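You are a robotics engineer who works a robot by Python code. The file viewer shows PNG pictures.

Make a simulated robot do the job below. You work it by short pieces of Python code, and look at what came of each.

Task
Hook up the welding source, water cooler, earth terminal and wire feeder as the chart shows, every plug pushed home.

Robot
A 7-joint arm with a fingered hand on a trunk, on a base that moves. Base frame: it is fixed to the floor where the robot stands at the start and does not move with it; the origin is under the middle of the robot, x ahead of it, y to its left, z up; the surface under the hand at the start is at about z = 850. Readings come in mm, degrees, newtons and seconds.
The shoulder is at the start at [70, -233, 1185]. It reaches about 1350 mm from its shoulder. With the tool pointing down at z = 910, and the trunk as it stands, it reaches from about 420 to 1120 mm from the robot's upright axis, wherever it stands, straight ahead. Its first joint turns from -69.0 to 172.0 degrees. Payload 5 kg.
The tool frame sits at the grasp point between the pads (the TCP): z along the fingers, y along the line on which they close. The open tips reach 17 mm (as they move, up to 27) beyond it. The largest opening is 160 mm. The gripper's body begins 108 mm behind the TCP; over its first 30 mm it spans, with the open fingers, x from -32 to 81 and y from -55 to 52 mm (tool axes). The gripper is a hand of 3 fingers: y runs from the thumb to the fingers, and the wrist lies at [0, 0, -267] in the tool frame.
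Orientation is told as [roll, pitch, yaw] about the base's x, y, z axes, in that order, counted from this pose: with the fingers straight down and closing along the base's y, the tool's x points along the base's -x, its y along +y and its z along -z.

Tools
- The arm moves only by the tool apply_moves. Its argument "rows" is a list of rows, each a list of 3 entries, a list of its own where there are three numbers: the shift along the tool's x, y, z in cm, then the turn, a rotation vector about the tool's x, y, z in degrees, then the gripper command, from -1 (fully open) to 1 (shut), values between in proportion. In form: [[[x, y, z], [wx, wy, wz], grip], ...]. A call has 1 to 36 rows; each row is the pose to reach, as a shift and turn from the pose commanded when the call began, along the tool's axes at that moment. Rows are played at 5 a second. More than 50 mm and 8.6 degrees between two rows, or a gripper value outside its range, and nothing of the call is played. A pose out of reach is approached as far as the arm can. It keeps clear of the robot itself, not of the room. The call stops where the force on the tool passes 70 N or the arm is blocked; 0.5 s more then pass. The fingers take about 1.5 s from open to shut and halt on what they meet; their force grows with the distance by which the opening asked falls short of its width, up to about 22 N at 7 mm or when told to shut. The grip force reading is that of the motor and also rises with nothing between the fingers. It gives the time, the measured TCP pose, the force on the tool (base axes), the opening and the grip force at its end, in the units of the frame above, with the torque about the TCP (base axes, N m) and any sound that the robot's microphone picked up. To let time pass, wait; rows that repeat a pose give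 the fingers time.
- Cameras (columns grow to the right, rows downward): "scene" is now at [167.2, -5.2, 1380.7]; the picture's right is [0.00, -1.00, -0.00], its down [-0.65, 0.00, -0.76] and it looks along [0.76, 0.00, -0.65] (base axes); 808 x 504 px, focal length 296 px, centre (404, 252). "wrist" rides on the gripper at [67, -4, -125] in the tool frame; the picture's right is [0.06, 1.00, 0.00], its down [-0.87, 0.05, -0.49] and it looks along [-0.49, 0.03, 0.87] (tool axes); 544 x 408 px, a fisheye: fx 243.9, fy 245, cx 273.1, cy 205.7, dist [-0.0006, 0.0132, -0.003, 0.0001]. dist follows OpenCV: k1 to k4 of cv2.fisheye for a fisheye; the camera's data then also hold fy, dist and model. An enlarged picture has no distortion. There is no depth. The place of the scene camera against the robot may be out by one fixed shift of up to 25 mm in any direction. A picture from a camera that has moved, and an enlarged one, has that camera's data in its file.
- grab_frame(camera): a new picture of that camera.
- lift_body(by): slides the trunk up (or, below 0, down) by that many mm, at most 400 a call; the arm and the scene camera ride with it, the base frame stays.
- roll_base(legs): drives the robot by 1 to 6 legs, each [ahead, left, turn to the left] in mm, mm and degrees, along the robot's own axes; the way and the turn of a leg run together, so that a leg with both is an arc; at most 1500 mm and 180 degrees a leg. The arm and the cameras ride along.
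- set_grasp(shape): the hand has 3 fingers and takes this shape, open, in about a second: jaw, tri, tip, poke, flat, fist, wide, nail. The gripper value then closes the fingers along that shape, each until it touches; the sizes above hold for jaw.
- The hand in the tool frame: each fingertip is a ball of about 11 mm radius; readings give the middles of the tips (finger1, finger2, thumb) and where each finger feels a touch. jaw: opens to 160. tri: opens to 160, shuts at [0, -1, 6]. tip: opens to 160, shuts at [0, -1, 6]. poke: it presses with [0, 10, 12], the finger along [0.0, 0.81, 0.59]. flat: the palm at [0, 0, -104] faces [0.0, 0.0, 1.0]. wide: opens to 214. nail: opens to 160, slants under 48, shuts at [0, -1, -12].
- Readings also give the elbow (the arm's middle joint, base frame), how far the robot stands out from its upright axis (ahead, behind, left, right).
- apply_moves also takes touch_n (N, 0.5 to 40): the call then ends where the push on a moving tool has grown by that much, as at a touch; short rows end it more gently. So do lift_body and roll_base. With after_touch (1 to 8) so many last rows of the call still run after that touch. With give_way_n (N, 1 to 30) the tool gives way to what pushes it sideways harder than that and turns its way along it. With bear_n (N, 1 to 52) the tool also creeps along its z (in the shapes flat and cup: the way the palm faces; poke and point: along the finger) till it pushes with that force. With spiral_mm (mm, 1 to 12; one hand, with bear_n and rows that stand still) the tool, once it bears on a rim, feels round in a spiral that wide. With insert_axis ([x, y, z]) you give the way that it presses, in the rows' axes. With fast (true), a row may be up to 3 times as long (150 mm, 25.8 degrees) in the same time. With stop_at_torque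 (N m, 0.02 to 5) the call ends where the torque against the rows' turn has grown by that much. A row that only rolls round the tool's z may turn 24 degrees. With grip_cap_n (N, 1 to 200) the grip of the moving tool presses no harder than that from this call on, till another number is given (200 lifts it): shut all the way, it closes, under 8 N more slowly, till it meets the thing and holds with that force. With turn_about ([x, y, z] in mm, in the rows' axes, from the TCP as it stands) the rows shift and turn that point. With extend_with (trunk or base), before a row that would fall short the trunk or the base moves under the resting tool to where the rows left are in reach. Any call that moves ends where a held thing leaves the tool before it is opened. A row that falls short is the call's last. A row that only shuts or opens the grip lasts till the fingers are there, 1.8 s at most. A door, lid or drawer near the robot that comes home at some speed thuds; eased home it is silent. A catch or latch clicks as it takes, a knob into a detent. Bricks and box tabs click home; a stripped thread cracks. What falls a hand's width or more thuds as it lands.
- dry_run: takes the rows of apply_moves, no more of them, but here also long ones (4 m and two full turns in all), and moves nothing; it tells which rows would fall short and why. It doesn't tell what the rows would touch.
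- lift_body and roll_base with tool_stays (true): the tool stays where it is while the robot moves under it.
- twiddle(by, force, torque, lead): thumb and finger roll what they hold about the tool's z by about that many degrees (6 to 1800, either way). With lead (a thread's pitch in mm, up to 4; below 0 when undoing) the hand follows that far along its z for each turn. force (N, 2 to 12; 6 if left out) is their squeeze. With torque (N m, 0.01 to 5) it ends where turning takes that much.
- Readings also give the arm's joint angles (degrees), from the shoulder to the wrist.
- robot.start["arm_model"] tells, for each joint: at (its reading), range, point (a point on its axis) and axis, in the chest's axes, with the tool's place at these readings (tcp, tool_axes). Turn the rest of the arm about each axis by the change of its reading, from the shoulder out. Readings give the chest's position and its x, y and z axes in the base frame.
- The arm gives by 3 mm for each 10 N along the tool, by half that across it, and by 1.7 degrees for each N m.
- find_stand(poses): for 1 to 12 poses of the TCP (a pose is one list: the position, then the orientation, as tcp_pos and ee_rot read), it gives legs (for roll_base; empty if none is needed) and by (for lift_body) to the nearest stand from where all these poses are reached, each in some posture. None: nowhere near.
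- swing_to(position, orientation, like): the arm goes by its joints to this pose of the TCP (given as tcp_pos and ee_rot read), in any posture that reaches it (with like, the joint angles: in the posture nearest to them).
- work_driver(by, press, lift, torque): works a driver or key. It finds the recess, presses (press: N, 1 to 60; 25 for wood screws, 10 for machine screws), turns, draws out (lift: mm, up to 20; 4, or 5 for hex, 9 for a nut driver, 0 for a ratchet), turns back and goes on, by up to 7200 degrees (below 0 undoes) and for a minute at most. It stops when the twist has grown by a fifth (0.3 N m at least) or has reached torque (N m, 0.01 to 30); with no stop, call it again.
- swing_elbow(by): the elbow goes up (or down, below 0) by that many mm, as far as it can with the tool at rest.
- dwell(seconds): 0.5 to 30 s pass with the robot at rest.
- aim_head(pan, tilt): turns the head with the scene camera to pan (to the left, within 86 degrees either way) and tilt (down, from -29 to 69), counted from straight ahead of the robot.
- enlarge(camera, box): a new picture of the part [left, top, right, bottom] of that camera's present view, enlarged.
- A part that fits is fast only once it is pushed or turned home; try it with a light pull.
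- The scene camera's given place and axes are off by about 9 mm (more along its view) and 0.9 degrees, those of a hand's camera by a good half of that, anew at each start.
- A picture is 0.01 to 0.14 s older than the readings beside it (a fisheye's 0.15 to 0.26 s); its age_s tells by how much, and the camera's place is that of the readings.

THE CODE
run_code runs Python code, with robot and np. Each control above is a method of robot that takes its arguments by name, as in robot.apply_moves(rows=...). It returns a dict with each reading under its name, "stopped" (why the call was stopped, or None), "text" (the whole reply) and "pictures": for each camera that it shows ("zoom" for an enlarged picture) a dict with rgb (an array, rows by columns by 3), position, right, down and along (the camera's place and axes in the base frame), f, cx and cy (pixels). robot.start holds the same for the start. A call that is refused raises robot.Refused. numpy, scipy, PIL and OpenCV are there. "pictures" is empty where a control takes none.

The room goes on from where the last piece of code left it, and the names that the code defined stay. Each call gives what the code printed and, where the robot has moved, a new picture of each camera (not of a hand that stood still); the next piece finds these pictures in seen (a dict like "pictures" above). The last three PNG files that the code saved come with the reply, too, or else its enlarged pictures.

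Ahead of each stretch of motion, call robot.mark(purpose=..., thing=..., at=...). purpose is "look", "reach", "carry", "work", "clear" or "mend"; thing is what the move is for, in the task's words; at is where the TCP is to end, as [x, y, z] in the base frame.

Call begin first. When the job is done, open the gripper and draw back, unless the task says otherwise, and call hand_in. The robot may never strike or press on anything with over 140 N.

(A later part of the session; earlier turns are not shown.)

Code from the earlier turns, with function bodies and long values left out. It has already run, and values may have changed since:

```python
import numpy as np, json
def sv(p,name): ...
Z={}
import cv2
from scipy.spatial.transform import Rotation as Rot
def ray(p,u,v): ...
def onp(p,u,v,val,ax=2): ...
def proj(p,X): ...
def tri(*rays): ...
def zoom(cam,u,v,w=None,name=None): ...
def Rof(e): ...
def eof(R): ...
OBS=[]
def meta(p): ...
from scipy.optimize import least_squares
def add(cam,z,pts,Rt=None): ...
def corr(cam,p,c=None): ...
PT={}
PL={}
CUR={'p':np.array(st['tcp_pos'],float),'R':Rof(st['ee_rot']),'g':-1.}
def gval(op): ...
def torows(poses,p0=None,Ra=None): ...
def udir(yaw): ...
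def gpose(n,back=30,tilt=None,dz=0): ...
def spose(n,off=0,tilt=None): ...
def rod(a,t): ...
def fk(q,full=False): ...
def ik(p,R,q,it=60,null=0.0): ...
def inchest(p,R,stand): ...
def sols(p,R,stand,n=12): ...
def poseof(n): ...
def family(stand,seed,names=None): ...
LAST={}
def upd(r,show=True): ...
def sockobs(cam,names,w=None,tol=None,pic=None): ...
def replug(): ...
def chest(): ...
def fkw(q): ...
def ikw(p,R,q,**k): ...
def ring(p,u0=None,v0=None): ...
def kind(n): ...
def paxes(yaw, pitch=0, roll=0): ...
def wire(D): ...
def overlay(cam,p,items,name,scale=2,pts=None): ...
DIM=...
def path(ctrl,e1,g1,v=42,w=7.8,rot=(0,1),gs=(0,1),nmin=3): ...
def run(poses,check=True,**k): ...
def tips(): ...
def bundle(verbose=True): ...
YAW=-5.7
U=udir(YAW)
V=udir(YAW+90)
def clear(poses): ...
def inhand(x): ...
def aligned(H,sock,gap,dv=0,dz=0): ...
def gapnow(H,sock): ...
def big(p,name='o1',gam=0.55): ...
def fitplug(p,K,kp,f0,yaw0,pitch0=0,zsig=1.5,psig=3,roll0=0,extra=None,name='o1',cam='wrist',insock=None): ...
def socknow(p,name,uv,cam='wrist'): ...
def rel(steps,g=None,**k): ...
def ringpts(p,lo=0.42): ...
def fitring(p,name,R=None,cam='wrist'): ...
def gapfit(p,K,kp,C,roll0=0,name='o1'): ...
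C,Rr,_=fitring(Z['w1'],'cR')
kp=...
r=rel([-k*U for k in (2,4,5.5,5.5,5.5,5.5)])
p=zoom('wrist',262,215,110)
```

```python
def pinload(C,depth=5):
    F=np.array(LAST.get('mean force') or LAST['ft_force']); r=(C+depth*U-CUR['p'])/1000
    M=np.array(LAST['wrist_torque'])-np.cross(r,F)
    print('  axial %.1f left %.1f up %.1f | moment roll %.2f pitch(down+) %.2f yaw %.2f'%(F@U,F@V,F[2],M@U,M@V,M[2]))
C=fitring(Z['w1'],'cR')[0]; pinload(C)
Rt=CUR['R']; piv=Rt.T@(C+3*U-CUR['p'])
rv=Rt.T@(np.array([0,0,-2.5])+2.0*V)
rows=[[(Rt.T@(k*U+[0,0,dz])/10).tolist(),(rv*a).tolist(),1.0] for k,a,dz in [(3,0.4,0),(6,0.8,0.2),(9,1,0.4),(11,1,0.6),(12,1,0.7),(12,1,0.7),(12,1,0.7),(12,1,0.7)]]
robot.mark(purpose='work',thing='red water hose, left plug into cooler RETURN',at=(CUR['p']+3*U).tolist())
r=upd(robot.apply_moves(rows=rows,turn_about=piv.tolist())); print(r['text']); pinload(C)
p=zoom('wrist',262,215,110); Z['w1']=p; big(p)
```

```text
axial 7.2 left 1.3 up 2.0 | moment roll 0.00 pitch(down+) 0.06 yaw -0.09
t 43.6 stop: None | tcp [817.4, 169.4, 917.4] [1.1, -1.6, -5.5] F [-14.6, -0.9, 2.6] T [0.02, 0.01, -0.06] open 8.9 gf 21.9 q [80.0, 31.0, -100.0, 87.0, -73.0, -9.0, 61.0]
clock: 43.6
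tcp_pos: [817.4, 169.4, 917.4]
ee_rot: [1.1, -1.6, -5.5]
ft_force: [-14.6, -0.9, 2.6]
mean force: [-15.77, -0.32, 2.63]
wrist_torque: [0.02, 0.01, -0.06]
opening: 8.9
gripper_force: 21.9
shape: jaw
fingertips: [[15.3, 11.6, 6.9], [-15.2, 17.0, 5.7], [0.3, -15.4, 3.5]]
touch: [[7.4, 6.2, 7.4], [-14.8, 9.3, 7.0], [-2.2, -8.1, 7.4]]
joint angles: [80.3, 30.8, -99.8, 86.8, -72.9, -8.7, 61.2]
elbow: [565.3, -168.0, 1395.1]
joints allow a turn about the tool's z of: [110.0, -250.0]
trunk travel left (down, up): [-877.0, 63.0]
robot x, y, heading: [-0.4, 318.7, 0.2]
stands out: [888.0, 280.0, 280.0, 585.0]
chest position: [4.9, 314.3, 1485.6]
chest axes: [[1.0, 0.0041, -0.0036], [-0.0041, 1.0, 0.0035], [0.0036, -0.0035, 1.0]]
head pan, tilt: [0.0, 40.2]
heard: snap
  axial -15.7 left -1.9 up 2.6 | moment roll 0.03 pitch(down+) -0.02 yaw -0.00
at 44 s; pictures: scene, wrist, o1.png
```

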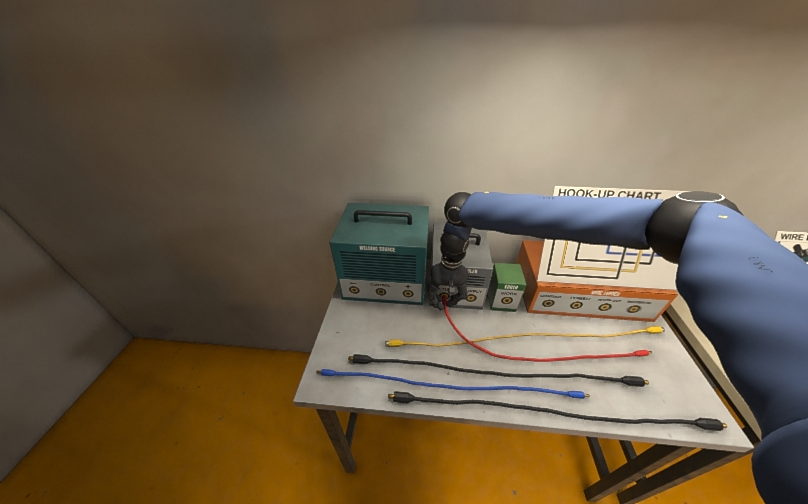

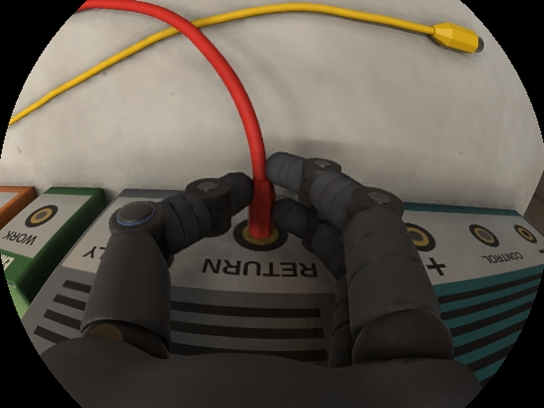

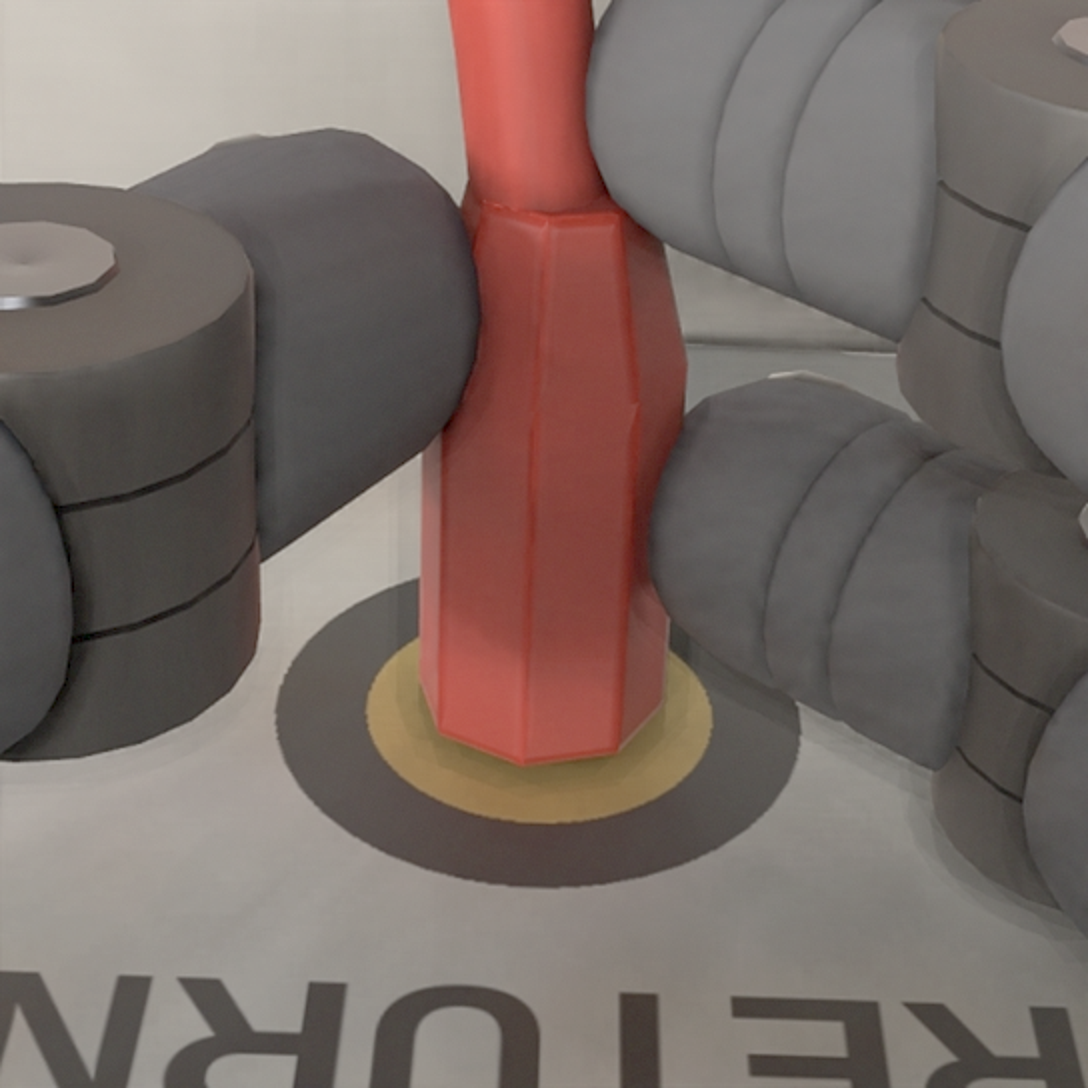

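```python
C,Rr,_=fitring(Z['w1'],'cR'); print(C,Rr)
kp={(0,3):(441,735),(0,2):(526,766),(0,1):(619,752),(0,0):(665,697),(1,2):(536,417),(1,1):(637,403),(2,2):(548,222),(2,1):(622,218)}
xg=gapfit(Z['w1'],'red',kp,C,-20,name=None)
print('TCP to panel',(C-CUR['p'])@U,'socket in tool',CUR['R'].T@(C-CUR['p']))
robot.mark(purpose='work',thing='red water hose, left plug: light pull',at=CUR['p'].tolist())
r=rel([-k*U for k in (3,6,8.5,8.5,8.5)]); pinload(C)
p=zoom('wrist',262,215,110); Z['w1']=p; big(p)
```

```text
[849.2 168.  909.7] 12.635320098872585
gap 2.0 yaw -5.0 pitch 0.8 roll -17.0 cost 6.1
TCP to panel 31.757223679844763 socket in tool [-31.5   1.5   8.6]
t 44.7 stop: None | tcp [816.1, 169.2, 916.1] [1.3, -2.2, -5.5] F [8.2, -0.4, 1.1] T [-0.04, -0.07, 0.0] open 8.4 gf 22.0 q [80.0, 31.0, -100.0, 88.0, -73.0, -10.0, 62.0]
  tips [[15.3, 11.6, 6.9], [-15.2, 17.0, 5.7], [0.3, -15.4, 3.5]] touch [[7.7, 6.4, 6.9], [-14.8, 8.1, 6.9], [-2.5, -7.4, 6.7]] mean [6.77, -2.35, 1.27] []
  axial 7.0 left -1.7 up 1.3 | moment roll -0.02 pitch(down+) 0.02 yaw 0.08
at 45 s; pictures: scene, wrist, o1.png
```

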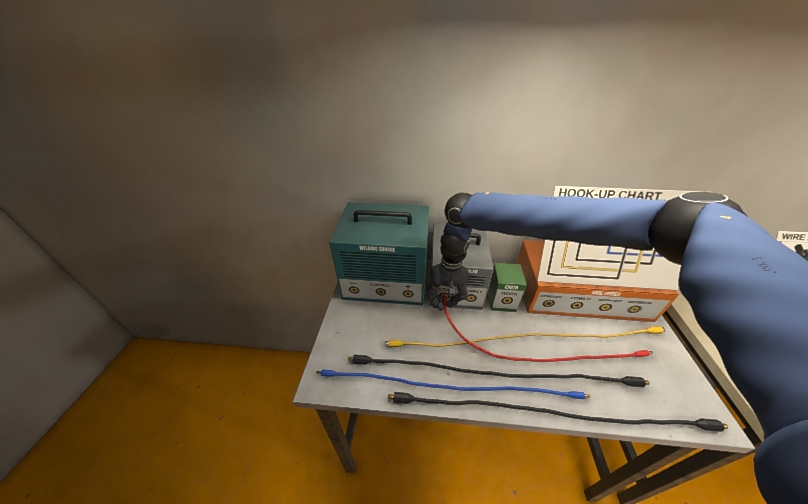

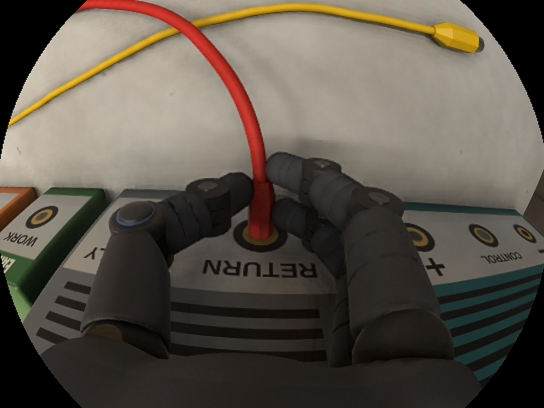

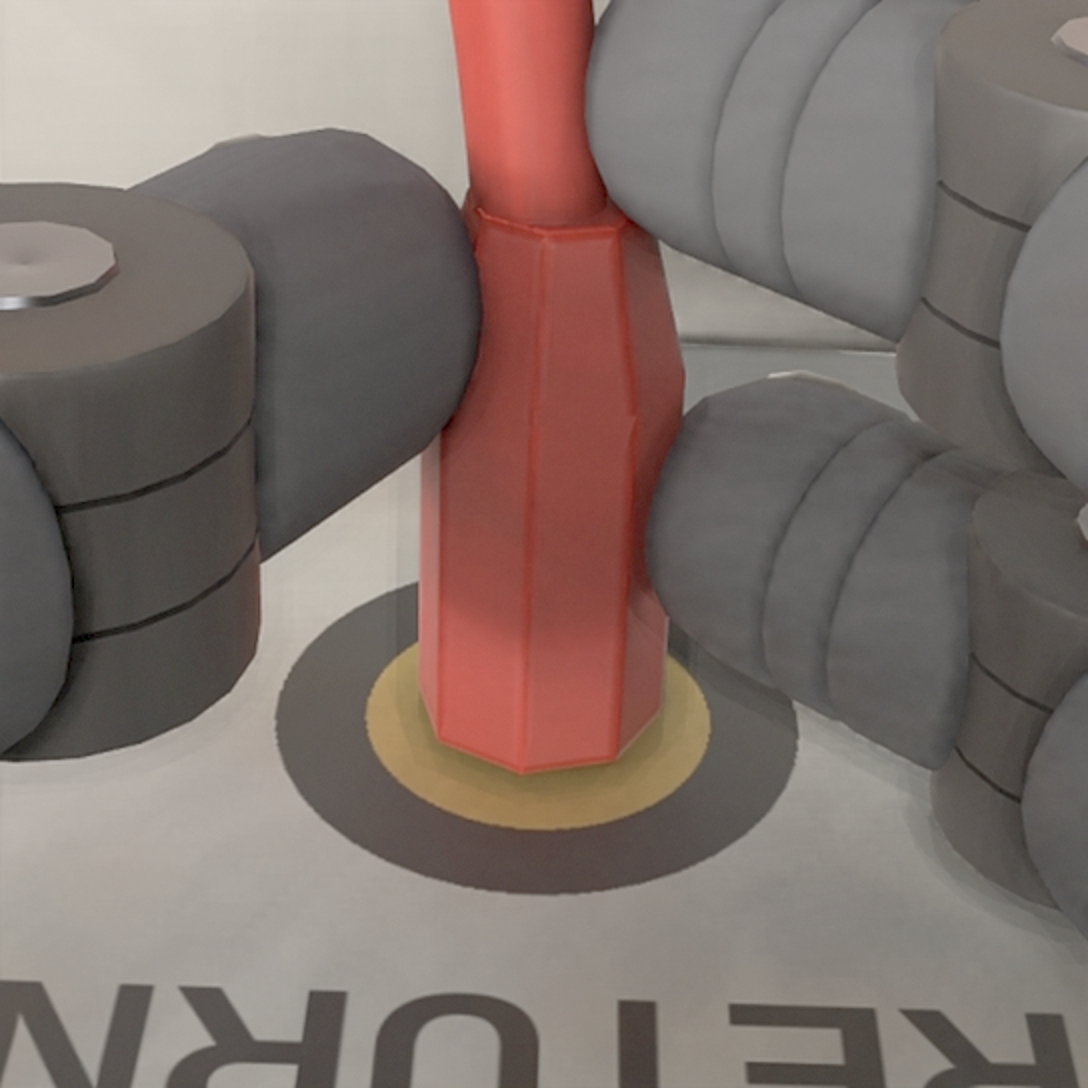

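```python
TAB=851.
def release(op=34):
    ax=np.array(LAST.get('mean force') or LAST['ft_force'])@U
    robot.mark(purpose='clear',thing='plug, let go',at=CUR['p'].tolist())
    return ax
def leave(ctrl,e1,g1,op=30,**k):
    """ease off the pull, open, and go on along a curve in one call"""
    ax=np.array(LAST.get('mean force') or LAST['ft_force'])@U; off=0.36*ax*U
    p0=CUR['p'].copy(); Ra=CUR['R'].copy(); g0=CUR['g']; CUR['g']=gval(op)
    P=path(ctrl,e1,g1,**k); CUR['g']=g0
    P=[(p0,Ra,gval(op)),(p0,Ra,gval(op)),(p0,Ra,gval(op))]+P
    return [(p+off,R,g) for p,R,g in P]
S=seen['scene']
print('source top',[socknow(S,'sC',(2*u+1,2*v+1),'scene') for u,v in [(331,242),(425,245)]],'cooler',socknow(S,'sC',(2*487,2*266),'scene'),'feeder',socknow(S,'sC',(2*540,2*286),'scene'))
f=np.array([698.5,354.5,861.]); PL['yelL']=(f,92.)
ph=f-27.5*udir(92); ph[2]=915
P=leave([CUR['p']+[0,0,60]-25*U,ph+[10,-40,70],ph],[1.5,-8,92],gval(34),rot=(0.2,0.95),v=35)
print(len(P),clear(P[6:]))
robot.mark(purpose='reach',thing='yellow control lead, left plug',at=ph.tolist())
r=run(P); print(r['fingertips'])
```

```text
source top [array([ 884.9,  525.7, 1122.5]), array([ 856.5,  240.5, 1130.9])] cooler [ 837.6   51.1 1063.9] feeder [ 820.  -125.   992.4]
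20 30.2
t 49.1 stop: None | tcp [698.5, 326.6, 916.5] [1.8, -7.8, 92.0] F [0.7, 1.0, -0.7] T [0.03, 0.02, 0.01] open 33.7 gf 0.0 q [88.0, 22.0, -114.0, 100.0, -59.0, -2.0, -16.0]
[[15.2, 28.5, 5.9], [-14.9, 27.8, 6.6], [-0.1, -29.2, 5.3]]
at 49 s; pictures: scene, wrist
```

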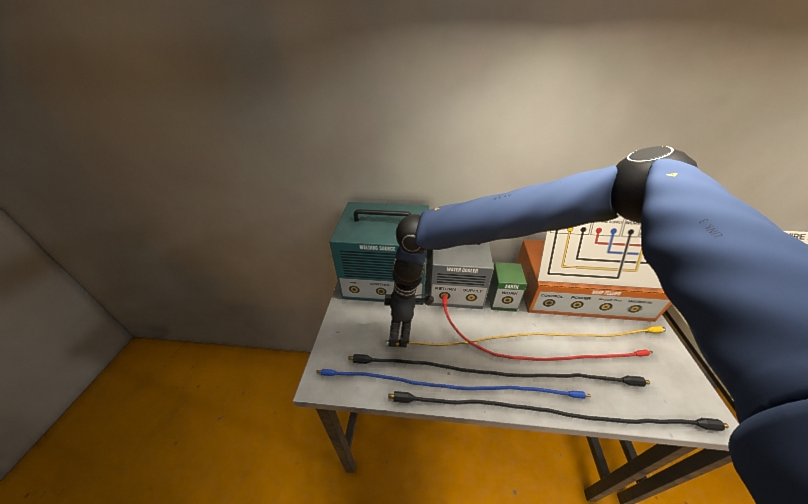

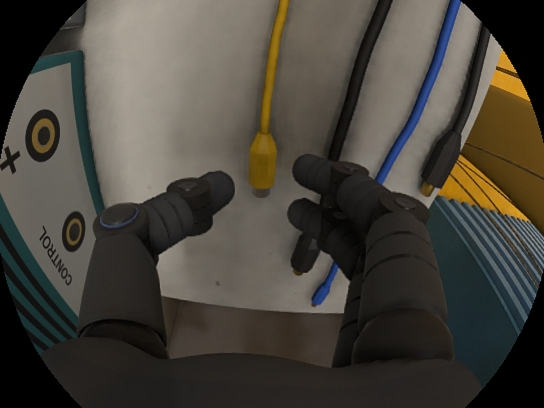

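```python
from scipy.optimize import minimize
from scipy.ndimage import map_coordinates
def plugness(p,col):
    g=cv2.GaussianBlur(np.asarray(p['rgb']).astype(np.float32),(0,0),0.8); s=g.sum(2)+15
    if col=='red': m=(2*g[...,0]-g[...,1]-g[...,2])/s; return np.clip((m-0.15)/0.5,0,1)
    if col=='yel': m=(g[...,0]+g[...,1]-2*g[...,2])/s; return np.clip((m-0.2)/0.45,0,1)
    if col=='blu': m=(2*g[...,2]-g[...,1]-g[...,0])/s; return np.clip((m-0.02)/0.4,0,1)
    L=np.log(s); bg=np.percentile(L,80); return np.clip((bg-0.35-L)/0.6,0,1)
def projN(q,X):
    d=X-q['position']; z=d@q['along']; return np.c_[q['cx']+q['f']*(d@q['right'])/z,q['cy']+q['f']*(d@q['down'])/z]
def silscore(q,M,D,f,A,w):
    Wf=np.vstack(wire(D)[:3]); P=projN(q,f+Wf@A.T); idx=cv2.convexHull(P.astype(np.float32),returnPoints=False)[:,0]; c=P.mean(0); sc_=0; tot=0
    for i,j in zip(idx,np.roll(idx,-1)):
        if i>=16 and j>=16: continue
        a,b=P[i],P[j]; L=np.linalg.norm(b-a)
        if L<1: continue
        n=np.array([b[1]-a[1],a[0]-b[0]])/L; n*=np.sign(n@((a+b)/2-c)); t=np.linspace(.05,.95,10)[:,None]; Q=a+(b-a)*t; v=0
        for k in (w*.35,w):
            v+=(map_coordinates(M,(Q-n*k).T[::-1],order=1,mode='nearest')-map_coordinates(M,(Q+n*k).T[::-1],order=1,mode='nearest')).mean()/2
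        wt=L*(2 if (i<8 and j<8) else 1); sc_+=v*wt; tot+=wt
    return sc_/tot
def tablefit(n,cam='wrist',w=None,guess=None,name='o1',dims=False,span=6):
    col={'re':'red','bl':'blu','ye':'yel','b1':'blk','b2':'blk'}[n[:2]]; D=dict(DIM[kind(n)]); f0,y0=guess or PL[n]; f0=np.array([f0[0],f0[1],TAB+D['r']])
    pic=robot.grab_frame(camera=cam)['pictures'][cam]; u,v=proj(corr(cam,pic),f0-D['L']*.4*udir(y0))
    p=zoom(cam,u,v,w or (110 if cam=='wrist' else 134)); q=corr(cam,p); M=plugness(p,col); pxmm=q['f']/np.linalg.norm(f0-q['position'])
    def mk(x):
        Dd=dict(D)
        if len(x)>3: Dd.update(r=D['r']*x[3],L=D['L']*x[4],Lp=D['Lp']*x[4])
        ctr=f0-D['L']/2*udir(y0)+[x[0],x[1],0]; return Dd,ctr+D['L']/2*udir(y0+x[2]),paxes(y0+x[2])
    F=lambda x,w: -silscore(q,M,*mk(x),w)
    best=min(([a,b,c] for a in np.linspace(-span,span,7) for b in np.linspace(-span,span,7) for c in (-8,0,8)),key=lambda x:F(x,3*pxmm))
    x=np.array(best,float)
    for ww in (2.5,1.2,0.6):
        x=minimize(F,x,args=(max(ww*pxmm,1.5),),method='Nelder-Mead',options=dict(initial_simplex=x+np.vstack([np.zeros(3),np.diag([ww,ww,2*ww])]),xatol=.03,fatol=1e-4)).x
    if dims:
        x=np.r_[x,1,1]; x=minimize(F,x,args=(max(.6*pxmm,1.5),),method='Nelder-Mead',options=dict(initial_simplex=x+np.vstack([np.zeros(5),np.diag([.5,.5,1,.03,.03])]),xatol=.003,fatol=1e-5)).x; print('dims',D['r']*x[3],D['L']*x[4])
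    Dd,f,A=mk(x); print(n,cam,'face',f,'yaw %.1f'%(y0+x[2]),'moved',f-f0,'score %.2f'%-F(x,max(.6*pxmm,1.5)))
    if name: overlay(cam,p,[(Dd,f,A)],name,scale=2 if cam=='wrist' else 1)
    PL[n]=(f,y0+x[2]); Z['last']=p
    return PL[n]
tablefit('yelL',dims=True)
zoom('scene',447,310,134,'s1')
```

```text
dims 10.500031393365475 44.6283761158187
yelL wrist face [698.5 352.6 861. ] yaw 91.6 moved [-0.  -1.9  0. ] score 0.81
at 49 s; pictures: o1.png, s1.png
```

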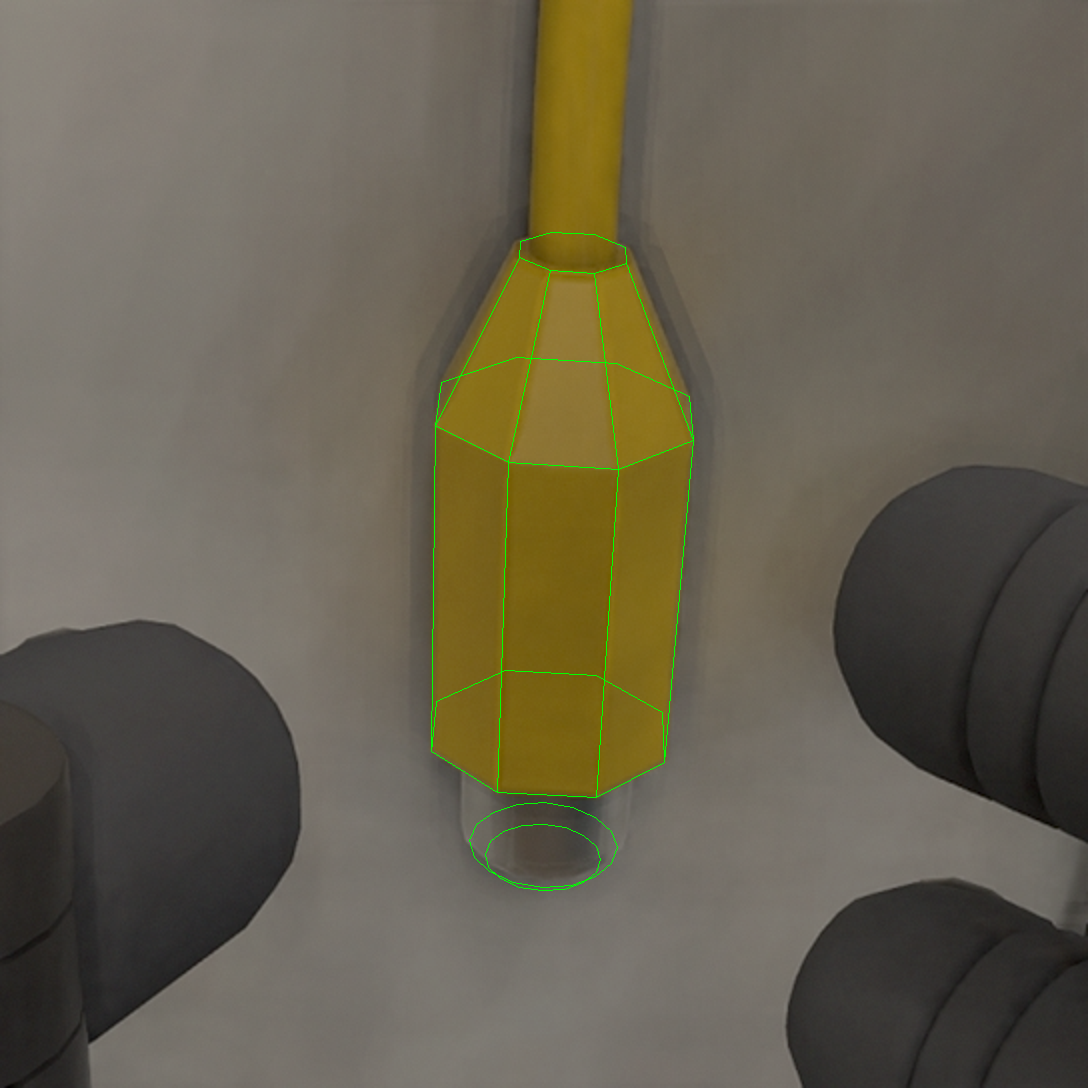

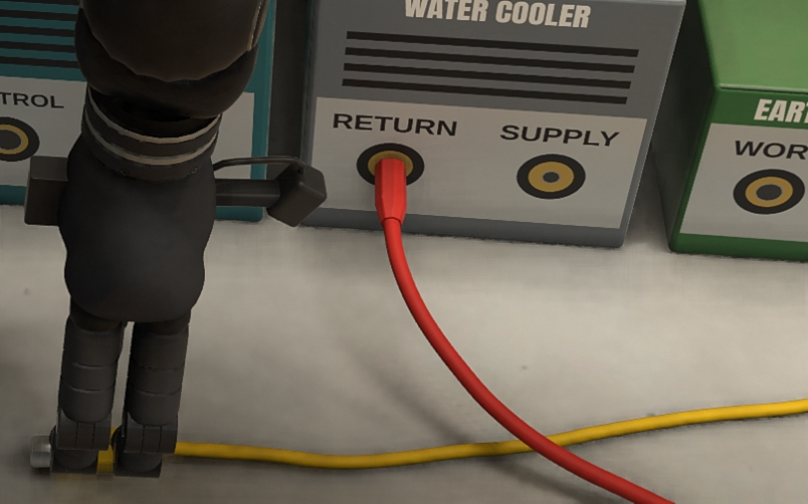

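```python
DIM['yel']=dict(r=10.5,L=45,Lp=31.5,rc=4.3,pin=14,rp=8)
def grasp(n,back,tilt,thing,roll=1.5,op=None,z=None,dyaw=0,side=0,bear=2.5):
    f,yaw=PL[n]; D=DIM[kind(n)]; op=op or 2*D['r']+9
    pg=f-back*udir(yaw)+(0.7+side)*udir(yaw+90); pg[2]=z or (869.3+15*np.sin(np.radians(tilt))+0.8)
    robot.mark(purpose='reach',thing=thing,at=pg.tolist())
    r=run(path([pg+[0,0,15],pg],[roll,-tilt,yaw+dyaw],gval(op),v=16,rot=(0,0.7),gs=(0,0.5)))
    if r is None or r['stopped']: return r
    print('  before shut: F',r['ft_force'],'touch',r.get('touch'))
    o=[0,0,0]; r=upd(robot.apply_moves(rows=[[o,o,CUR['g']]]*2+[[o,o,1.0]]*4,bear_n=bear)); CUR['g']=1.0
    print('  tips',r['fingertips'],'touch',r.get('touch'))
    return r
r=grasp('yelL',27.5,7,'yellow control lead, left plug')
p=zoom('wrist',262,200,110); Z['w1']=p; big(p)
```

```text
t 50.6 stop: None | tcp [699.1, 325.5, 870.5] [1.4, -7.4, 91.4] F [0.5, -0.2, 1.1] T [-0.02, 0.0, 0.0] open 31.3 gf 0.1 q [85.0, 22.0, -115.0, 98.0, -58.0, -5.0, -17.0]
  before shut: F [0.5, -0.2, 1.1] touch [[20.6, 24.5, 19.1], None, None]
t 53.1 stop: None | tcp [699.2, 325.5, 870.2] [1.4, -7.4, 91.4] F [-0.9, -0.2, -0.8] T [-0.02, 0.05, -0.02] open 17.5 gf 15.5 q [85.0, 22.0, -115.0, 98.0, -58.0, -5.0, -17.0]
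  tips [[14.1, 13.9, 6.2], [-14.8, 18.9, 4.4], [0.4, -19.1, 3.5]] touch [[12.8, 6.9, 6.9], [-15.6, 10.5, 7.4], [-0.2, -10.4, 4.8]]
at 53 s; pictures: scene, wrist, o1.png
```

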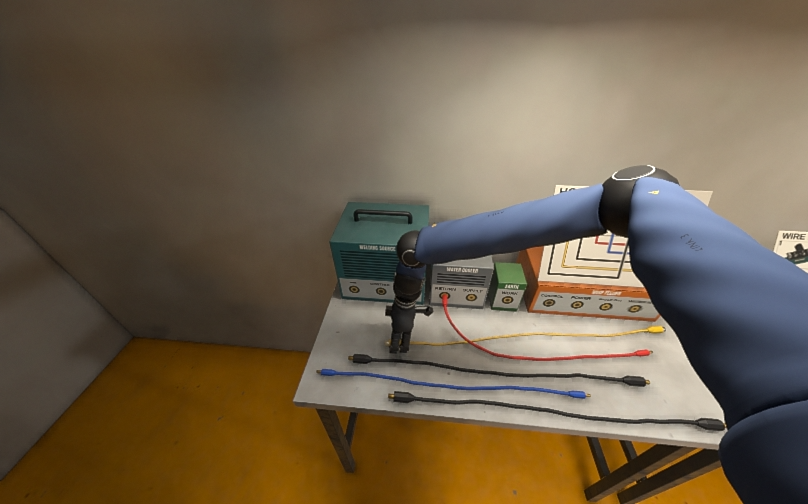

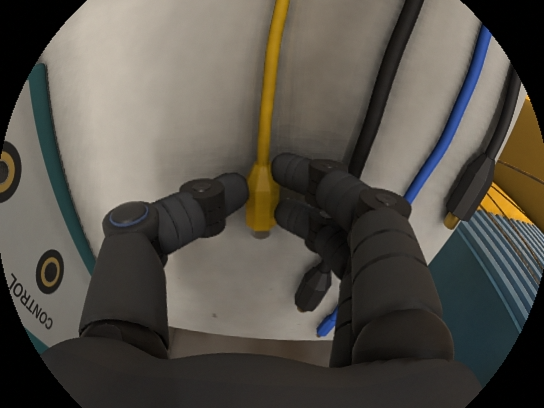

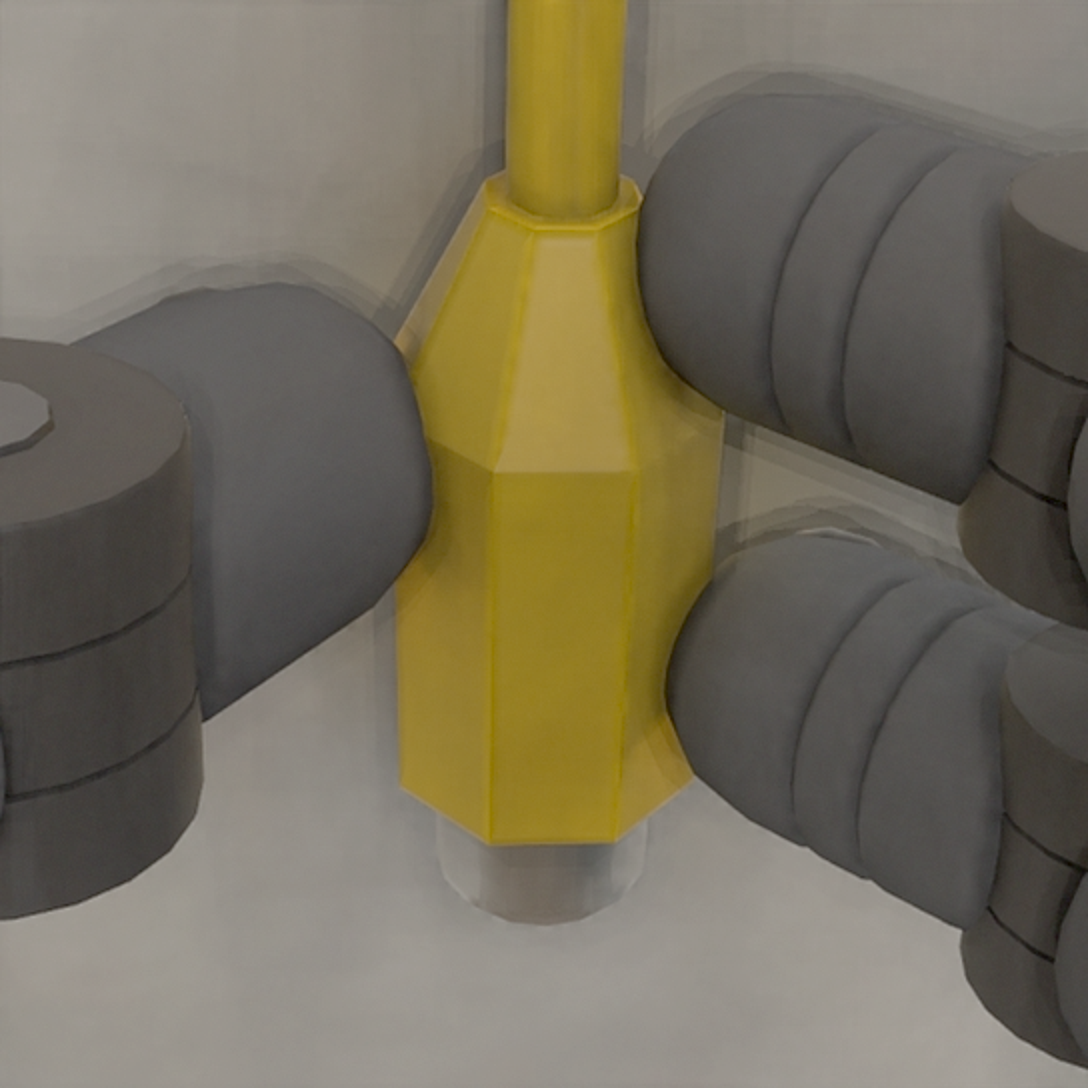

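```python
Wp=corr('wrist',seen['wrist'])
def tool_on(u,v,xt,q=Wp):
    o,d=ray(q,u,v); o=CUR['R'].T@(o-CUR['p']); d=CUR['R'].T@d; return o+d*(xt-o[0])/d[0]
print('thumb mid knuckle',tool_on(127,215,15),'outer',tool_on(103,222,13),'distal',tool_on(200,188,14))
print('finger mid knuckle',tool_on(388,198,29),'outer',tool_on(411,205,28),'distal',tool_on(327,166,28))
kp={(0,3):(402,785),(0,2):(492,843),(0,1):(616,842),(0,0):(694,778),(1,2):(496,473),(1,1):(634,471),(2,2):(534,232),(2,1):(596,232)}
x=fitplug(Z['w1'],'yel',kp,np.array([699,353,TAB+10.5]),92,zsig=50,psig=50,name=None); print(inhand(x))
x=fitplug(Z['w1'],'yel',kp,np.array([699,353,TAB+10.5]),92,zsig=1,psig=1,name=None); H=inhand(x); print(H[0],H[1]*57.3)
def cable(col,z=None,pic=None):
    S=pic or robot.grab_frame(camera='scene')['pictures']['scene']; q=corr('scene',S); M=plugness(S,col); out=[]
    for u in range(310,735,12):
        vs=[v for v in range(318,440) if M[v,u]>0.45 and 440<onp(q,u,v,855)[0]<790 and -560<onp(q,u,v,855)[1]<600]
        if vs: out.append(onp(q,u,np.median(vs),z or 855)[:2].round().astype(int).tolist())
    return out
print('yel',cable('yel')); print('red',cable('red'))
```

```text
thumb mid knuckle [ 15.  -53.8 -55.1] outer [ 13.  -65.1 -59. ] distal [ 14.  -29.1 -25.5]
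finger mid knuckle [ 29.  49. -55.] outer [ 28.   58.8 -57.5] distal [ 28.   31.4 -23. ]
fit face [697.1 354.7 860.7] yaw,pitch,roll [92.3 -1.  -4.2] cost 0.7
(array([-27.8,   1.1,  13.2]), array([-1. ,  0. ,  0.1]))
fit face [697.1 354.7 860.9] yaw,pitch,roll [92.3 -0.9 -4.2] cost 1.4
[-27.8   1.1  13. ] [-56.7   0.7   8.3]
yel [[474, 548], [462, 515], [497, 491], [473, 455], [467, 424], [465, 393], [464, 363], [462, 332], [461, 301], [460, 271], [459, 241], [458, 211], [456, 180], [457, 150], [453, 121], [451, 91], [449, 61], [448, 32], [446, 2], [445, -28], [443, -57], [442, -86], [440, -115], [705, -459], [749, -526]]
red [[474, 548], [464, 515], [497, 491], [473, 455], [467, 424], [465, 393], [464, 363], [463, 332], [461, 301], [460, 271], [459, 241], [458, 211], [460, 180], [460, 150], [456, 120], [454, 90], [451, 61], [451, 31], [450, 1], [449, -29], [534, -91], [645, -169], [649, -207], [654, -246], [652, -281], [655, -319], [657, -356], [661, -396], [666, -435], [747, -525]]
at 53 s; pictures: none, as the robot has not moved
```

```python
def preinsert(H,sock,gap):
    f,a=H; e=eof(CUR['R']); aw=CUR['R']@a; yaw=np.degrees(np.arctan2(aw[1],aw[0]))
    Rz=rod([0,0,1],np.radians(YAW-yaw)); R1=Rz@CUR['R']
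    return PT[sock]-gap*U-R1@f,eof(R1)
pp,ee=preinsert(H,'sC',32); pp[2]-=1; print(pp,ee)
robot.mark(purpose='carry',thing='yellow control lead, left plug to source CONTROL',at=pp.tolist())
P=path([CUR['p']+[0,10,60],np.array([700,520,935.]),pp-70*U+[0,25,8],pp],ee,1.0,v=30,rot=(0.2,0.92))
print(len(P),clear(P),max(p[1] for p,_,_ in P))
r=run(P); print(r['fingertips'],r.get('touch'))
def look(w=125,v=218):
    p=zoom('wrist',262,v,w); Z['w1']=p; big(p); return p
look()
```

```text
[809.8 389.3 920.1] [ 1.4 -7.4 -6.6]
17 32.1 435.7149049441145
t 57.7 stop: None | tcp [807.5, 389.9, 920.9] [1.3, -7.8, -6.3] F [0.1, 0.4, 0.1] T [-0.02, -0.04, 0.07] open 16.2 gf 21.7 q [83.0, 12.0, -104.0, 84.0, -70.0, -13.0, 78.0]
[[14.1, 13.9, 6.2], [-15.3, 17.3, 6.4], [0.4, -19.1, 3.5]] [[12.0, 6.8, 5.8], [-15.7, 11.2, 9.0], [0.1, -10.6, 5.6]]
at 58 s; pictures: scene, wrist, o1.png
```

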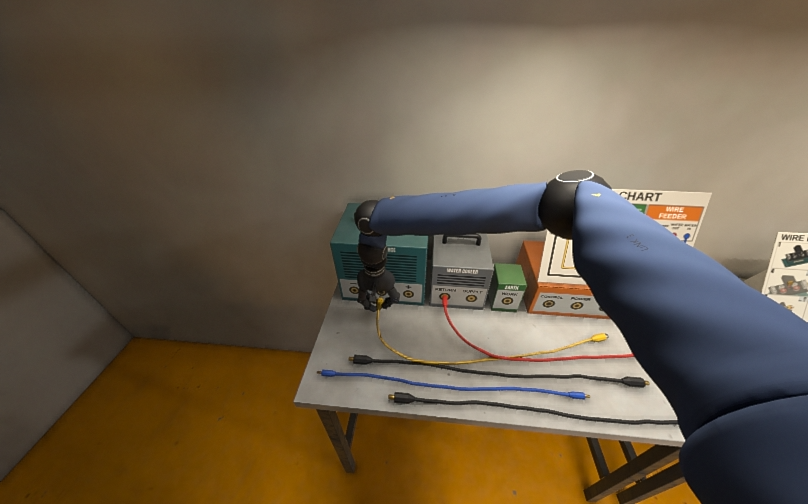

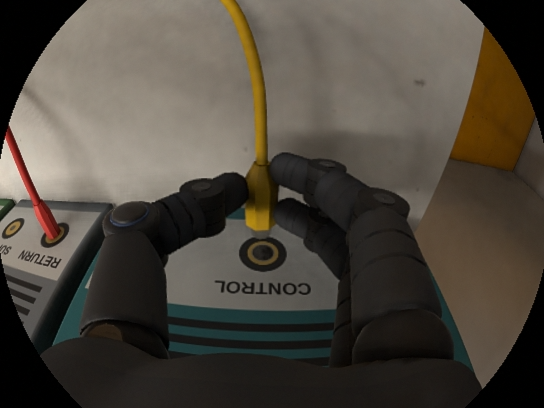

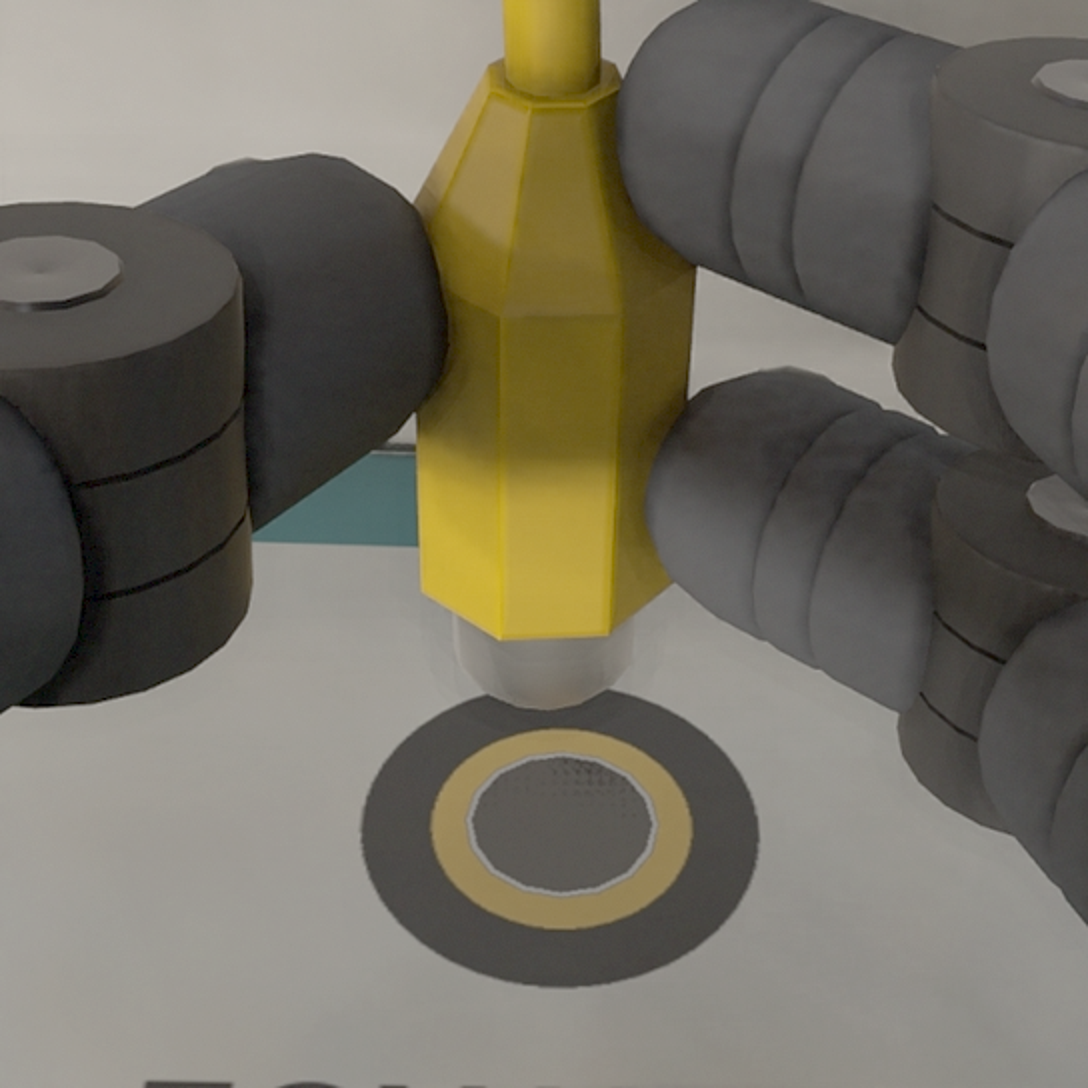

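```python
def ringfit(p,name,RR=None,cam='wrist',C0=None):
    q=corr(cam,p); L=cv2.GaussianBlur(np.log(np.asarray(p['rgb']).astype(np.float32).sum(2)+20),(0,0),0.8); o=q['position']
    ang=np.radians(np.arange(0,360,4)); dirs=np.cos(ang)[:,None]*V+np.sin(ang)[:,None]*np.array([0,0,1.])
    def samp(C,rs):
        X=(C+dirs[:,None,:]*np.array(rs)[None,:,None]).reshape(-1,3); return map_coordinates(L,projN(q,X).T[::-1],order=1,mode='nearest').reshape(len(ang),-1)
    C0=PT[name] if C0 is None else C0
    def scr(C):
        s=samp(C,[11.3,13.8,18,20.6]); return np.minimum(s[:,0]-s[:,1],s[:,3]-s[:,2]).clip(-.2,.4).mean()
    C=max((C0+a*V+[0,0,b] for a in np.arange(-7,7.1,1) for b in np.arange(-7,7.1,1)),key=scr)
    for it in range(2):
        E=[]
        for k,(r0,sg) in enumerate([(12.6,-1),(19.3,1)]):
            rs=r0+np.arange(-1.8,1.81,0.05); s=samp(C,rs); g=sg*(s[:,6:]-s[:,:-6]); i=g.argmax(1); ok=(g.max(1)>0.25)&(i>0)&(i<g.shape[1]-1)
            X=C+dirs*rs[i+3][:,None]; d=X-o; E.append((d/np.linalg.norm(d,axis=1)[:,None])[ok])
        def res(x):
            out=[]
            for k in (0,1):
                X=o+E[k]*(((x[:3]-o)@U)/(E[k]@U))[:,None]; out+=list((np.linalg.norm(X-x[:3],axis=1)-x[3+k])/0.08)
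            return np.r_[out,[(x[:3]-C0)@U/0.001] if RR is None else (x[3:]-RR)/0.0001]
        s=least_squares(res,np.r_[C,RR if RR is not None else [12.6,19.3]],loss='cauchy'); C=s.x[:3]
    print(name,'ring',C,'radii',np.round(s.x[3:],2).tolist(),'n',len(E[0]),len(E[1]),'vs map (ahead,left,up)',np.array([(C-PT[name])@U,(C-PT[name])@V,(C-PT[name])[2]]))
    return C
C=ringfit(Z['w1'],'sC')
kp={(0,3):(422,593),(0,2):(501,639),(0,1):(610,636),(0,0):(675,580),(1,2):(501,319),(1,1):(622,317),(2,2):(531,108),(2,1):(585,108)}
x=fitplug(Z['w1'],'yel',kp,CUR['p']+CUR['R']@H[0],YAW,zsig=50,psig=50,name=None); print(inhand(x)[0],inhand(x)[1]*57.3)
x=fitplug(Z['w1'],'yel',kp,CUR['p']+CUR['R']@H[0],YAW,zsig=1,psig=3,extra=[C]); H2=inhand(x); print(H2[0],H2[1]*57.3)
d=C-x[:3]; print('face to socket',d@U,d@V,d[2])
```

```text
sC ring [871.  386.3 910.2] radii [12.57, 19.04] n 90 83 vs map (ahead,left,up) [-0.   2.2 -1.6]
fit face [835.3 387.5 911.6] yaw,pitch,roll [-5.  -1.1 -5.6] cost 0.5
[-26.4   0.4  13. ] [-56.6   1.1   8.9]
fit face [835.3 387.6 911.7] yaw,pitch,roll [-5.  -1.1 -5.6] cost 0.6
[-26.4   0.4  12.9] [-56.6   1.1   8.9]
face to socket 35.691781858103695 2.3314761044275896 -1.5289099179343566
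at 58 s; pictures: o1.png
```

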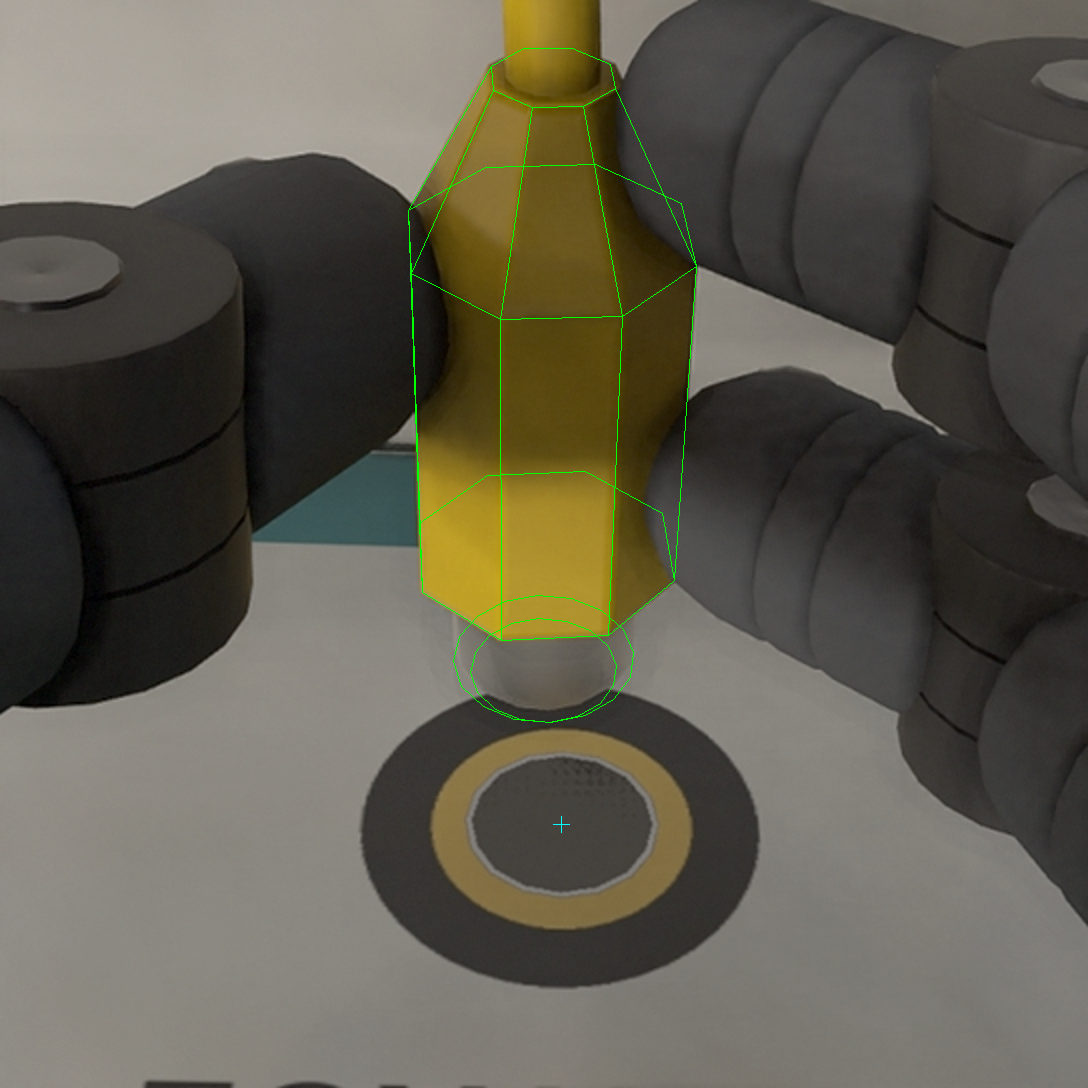

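```python
TAB=850.3; RR=np.array([12.5,19.0]); DIM['yel']['pin']=13
def heard(r): return [l for l in r['text'].split('\n') if 'heard' in l]
def insert(x,C,K,thing,touch=15,end=-4.5):
    H=inhand(x); f,a=H; aw=CUR['R']@a; c=np.cross(aw,U); Rn=Rot.from_rotvec(c/max(np.linalg.norm(c),1e-9)*np.arcsin(np.linalg.norm(c))).as_matrix()@CUR['R']
    g0=(C-x[:3])@U; pin=DIM[K]['pin']
    gaps=[g for g in np.arange(g0-4,pin+4,-4.8)]+list(np.arange(pin+2,end,-2.5))+[end]*2
    P=[(C-g*U-Rn@f,Rn,1.0) for g in gaps]
    robot.mark(purpose='work',thing=thing,at=(C-2*U-Rn@f).tolist())
    r=run(P,touch_n=touch); print('  ',heard(r),'mean',r.get('mean force'),'gap by hand %.1f'%((C-CUR['p']-CUR['R']@f)@U),'tips',r['fingertips'])
    pinload(C); return r
x[4]+=0.9
r=insert(x,C,'yel','yellow control lead, left plug into source CONTROL')
look()
```

```text
t 60.2 stop: stopped in row 10: the force on the tool changed by as much as was asked; the commanded pose now lies on the row's line, as far along as the tool got | tcp [832.5, 390.9, 917.3] [1.4, -7.6, -6.9] F [-3.5, -1.1, 1.0] T [0.01, -0.03, 0.04] open 16.3 gf 21.8 q [82.0, 11.0, -104.0, 80.0, -70.0, -12.0, 75.0]
   [] mean None gap by hand 10.9 tips [[14.1, 13.9, 6.2], [-15.3, 17.3, 6.4], [0.4, -19.1, 3.5]]
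  axial -3.4 left -1.4 up 1.0 | moment roll 0.02 pitch(down+) -0.01 yaw 0.11
at 60 s; pictures: scene, wrist, o1.png
```

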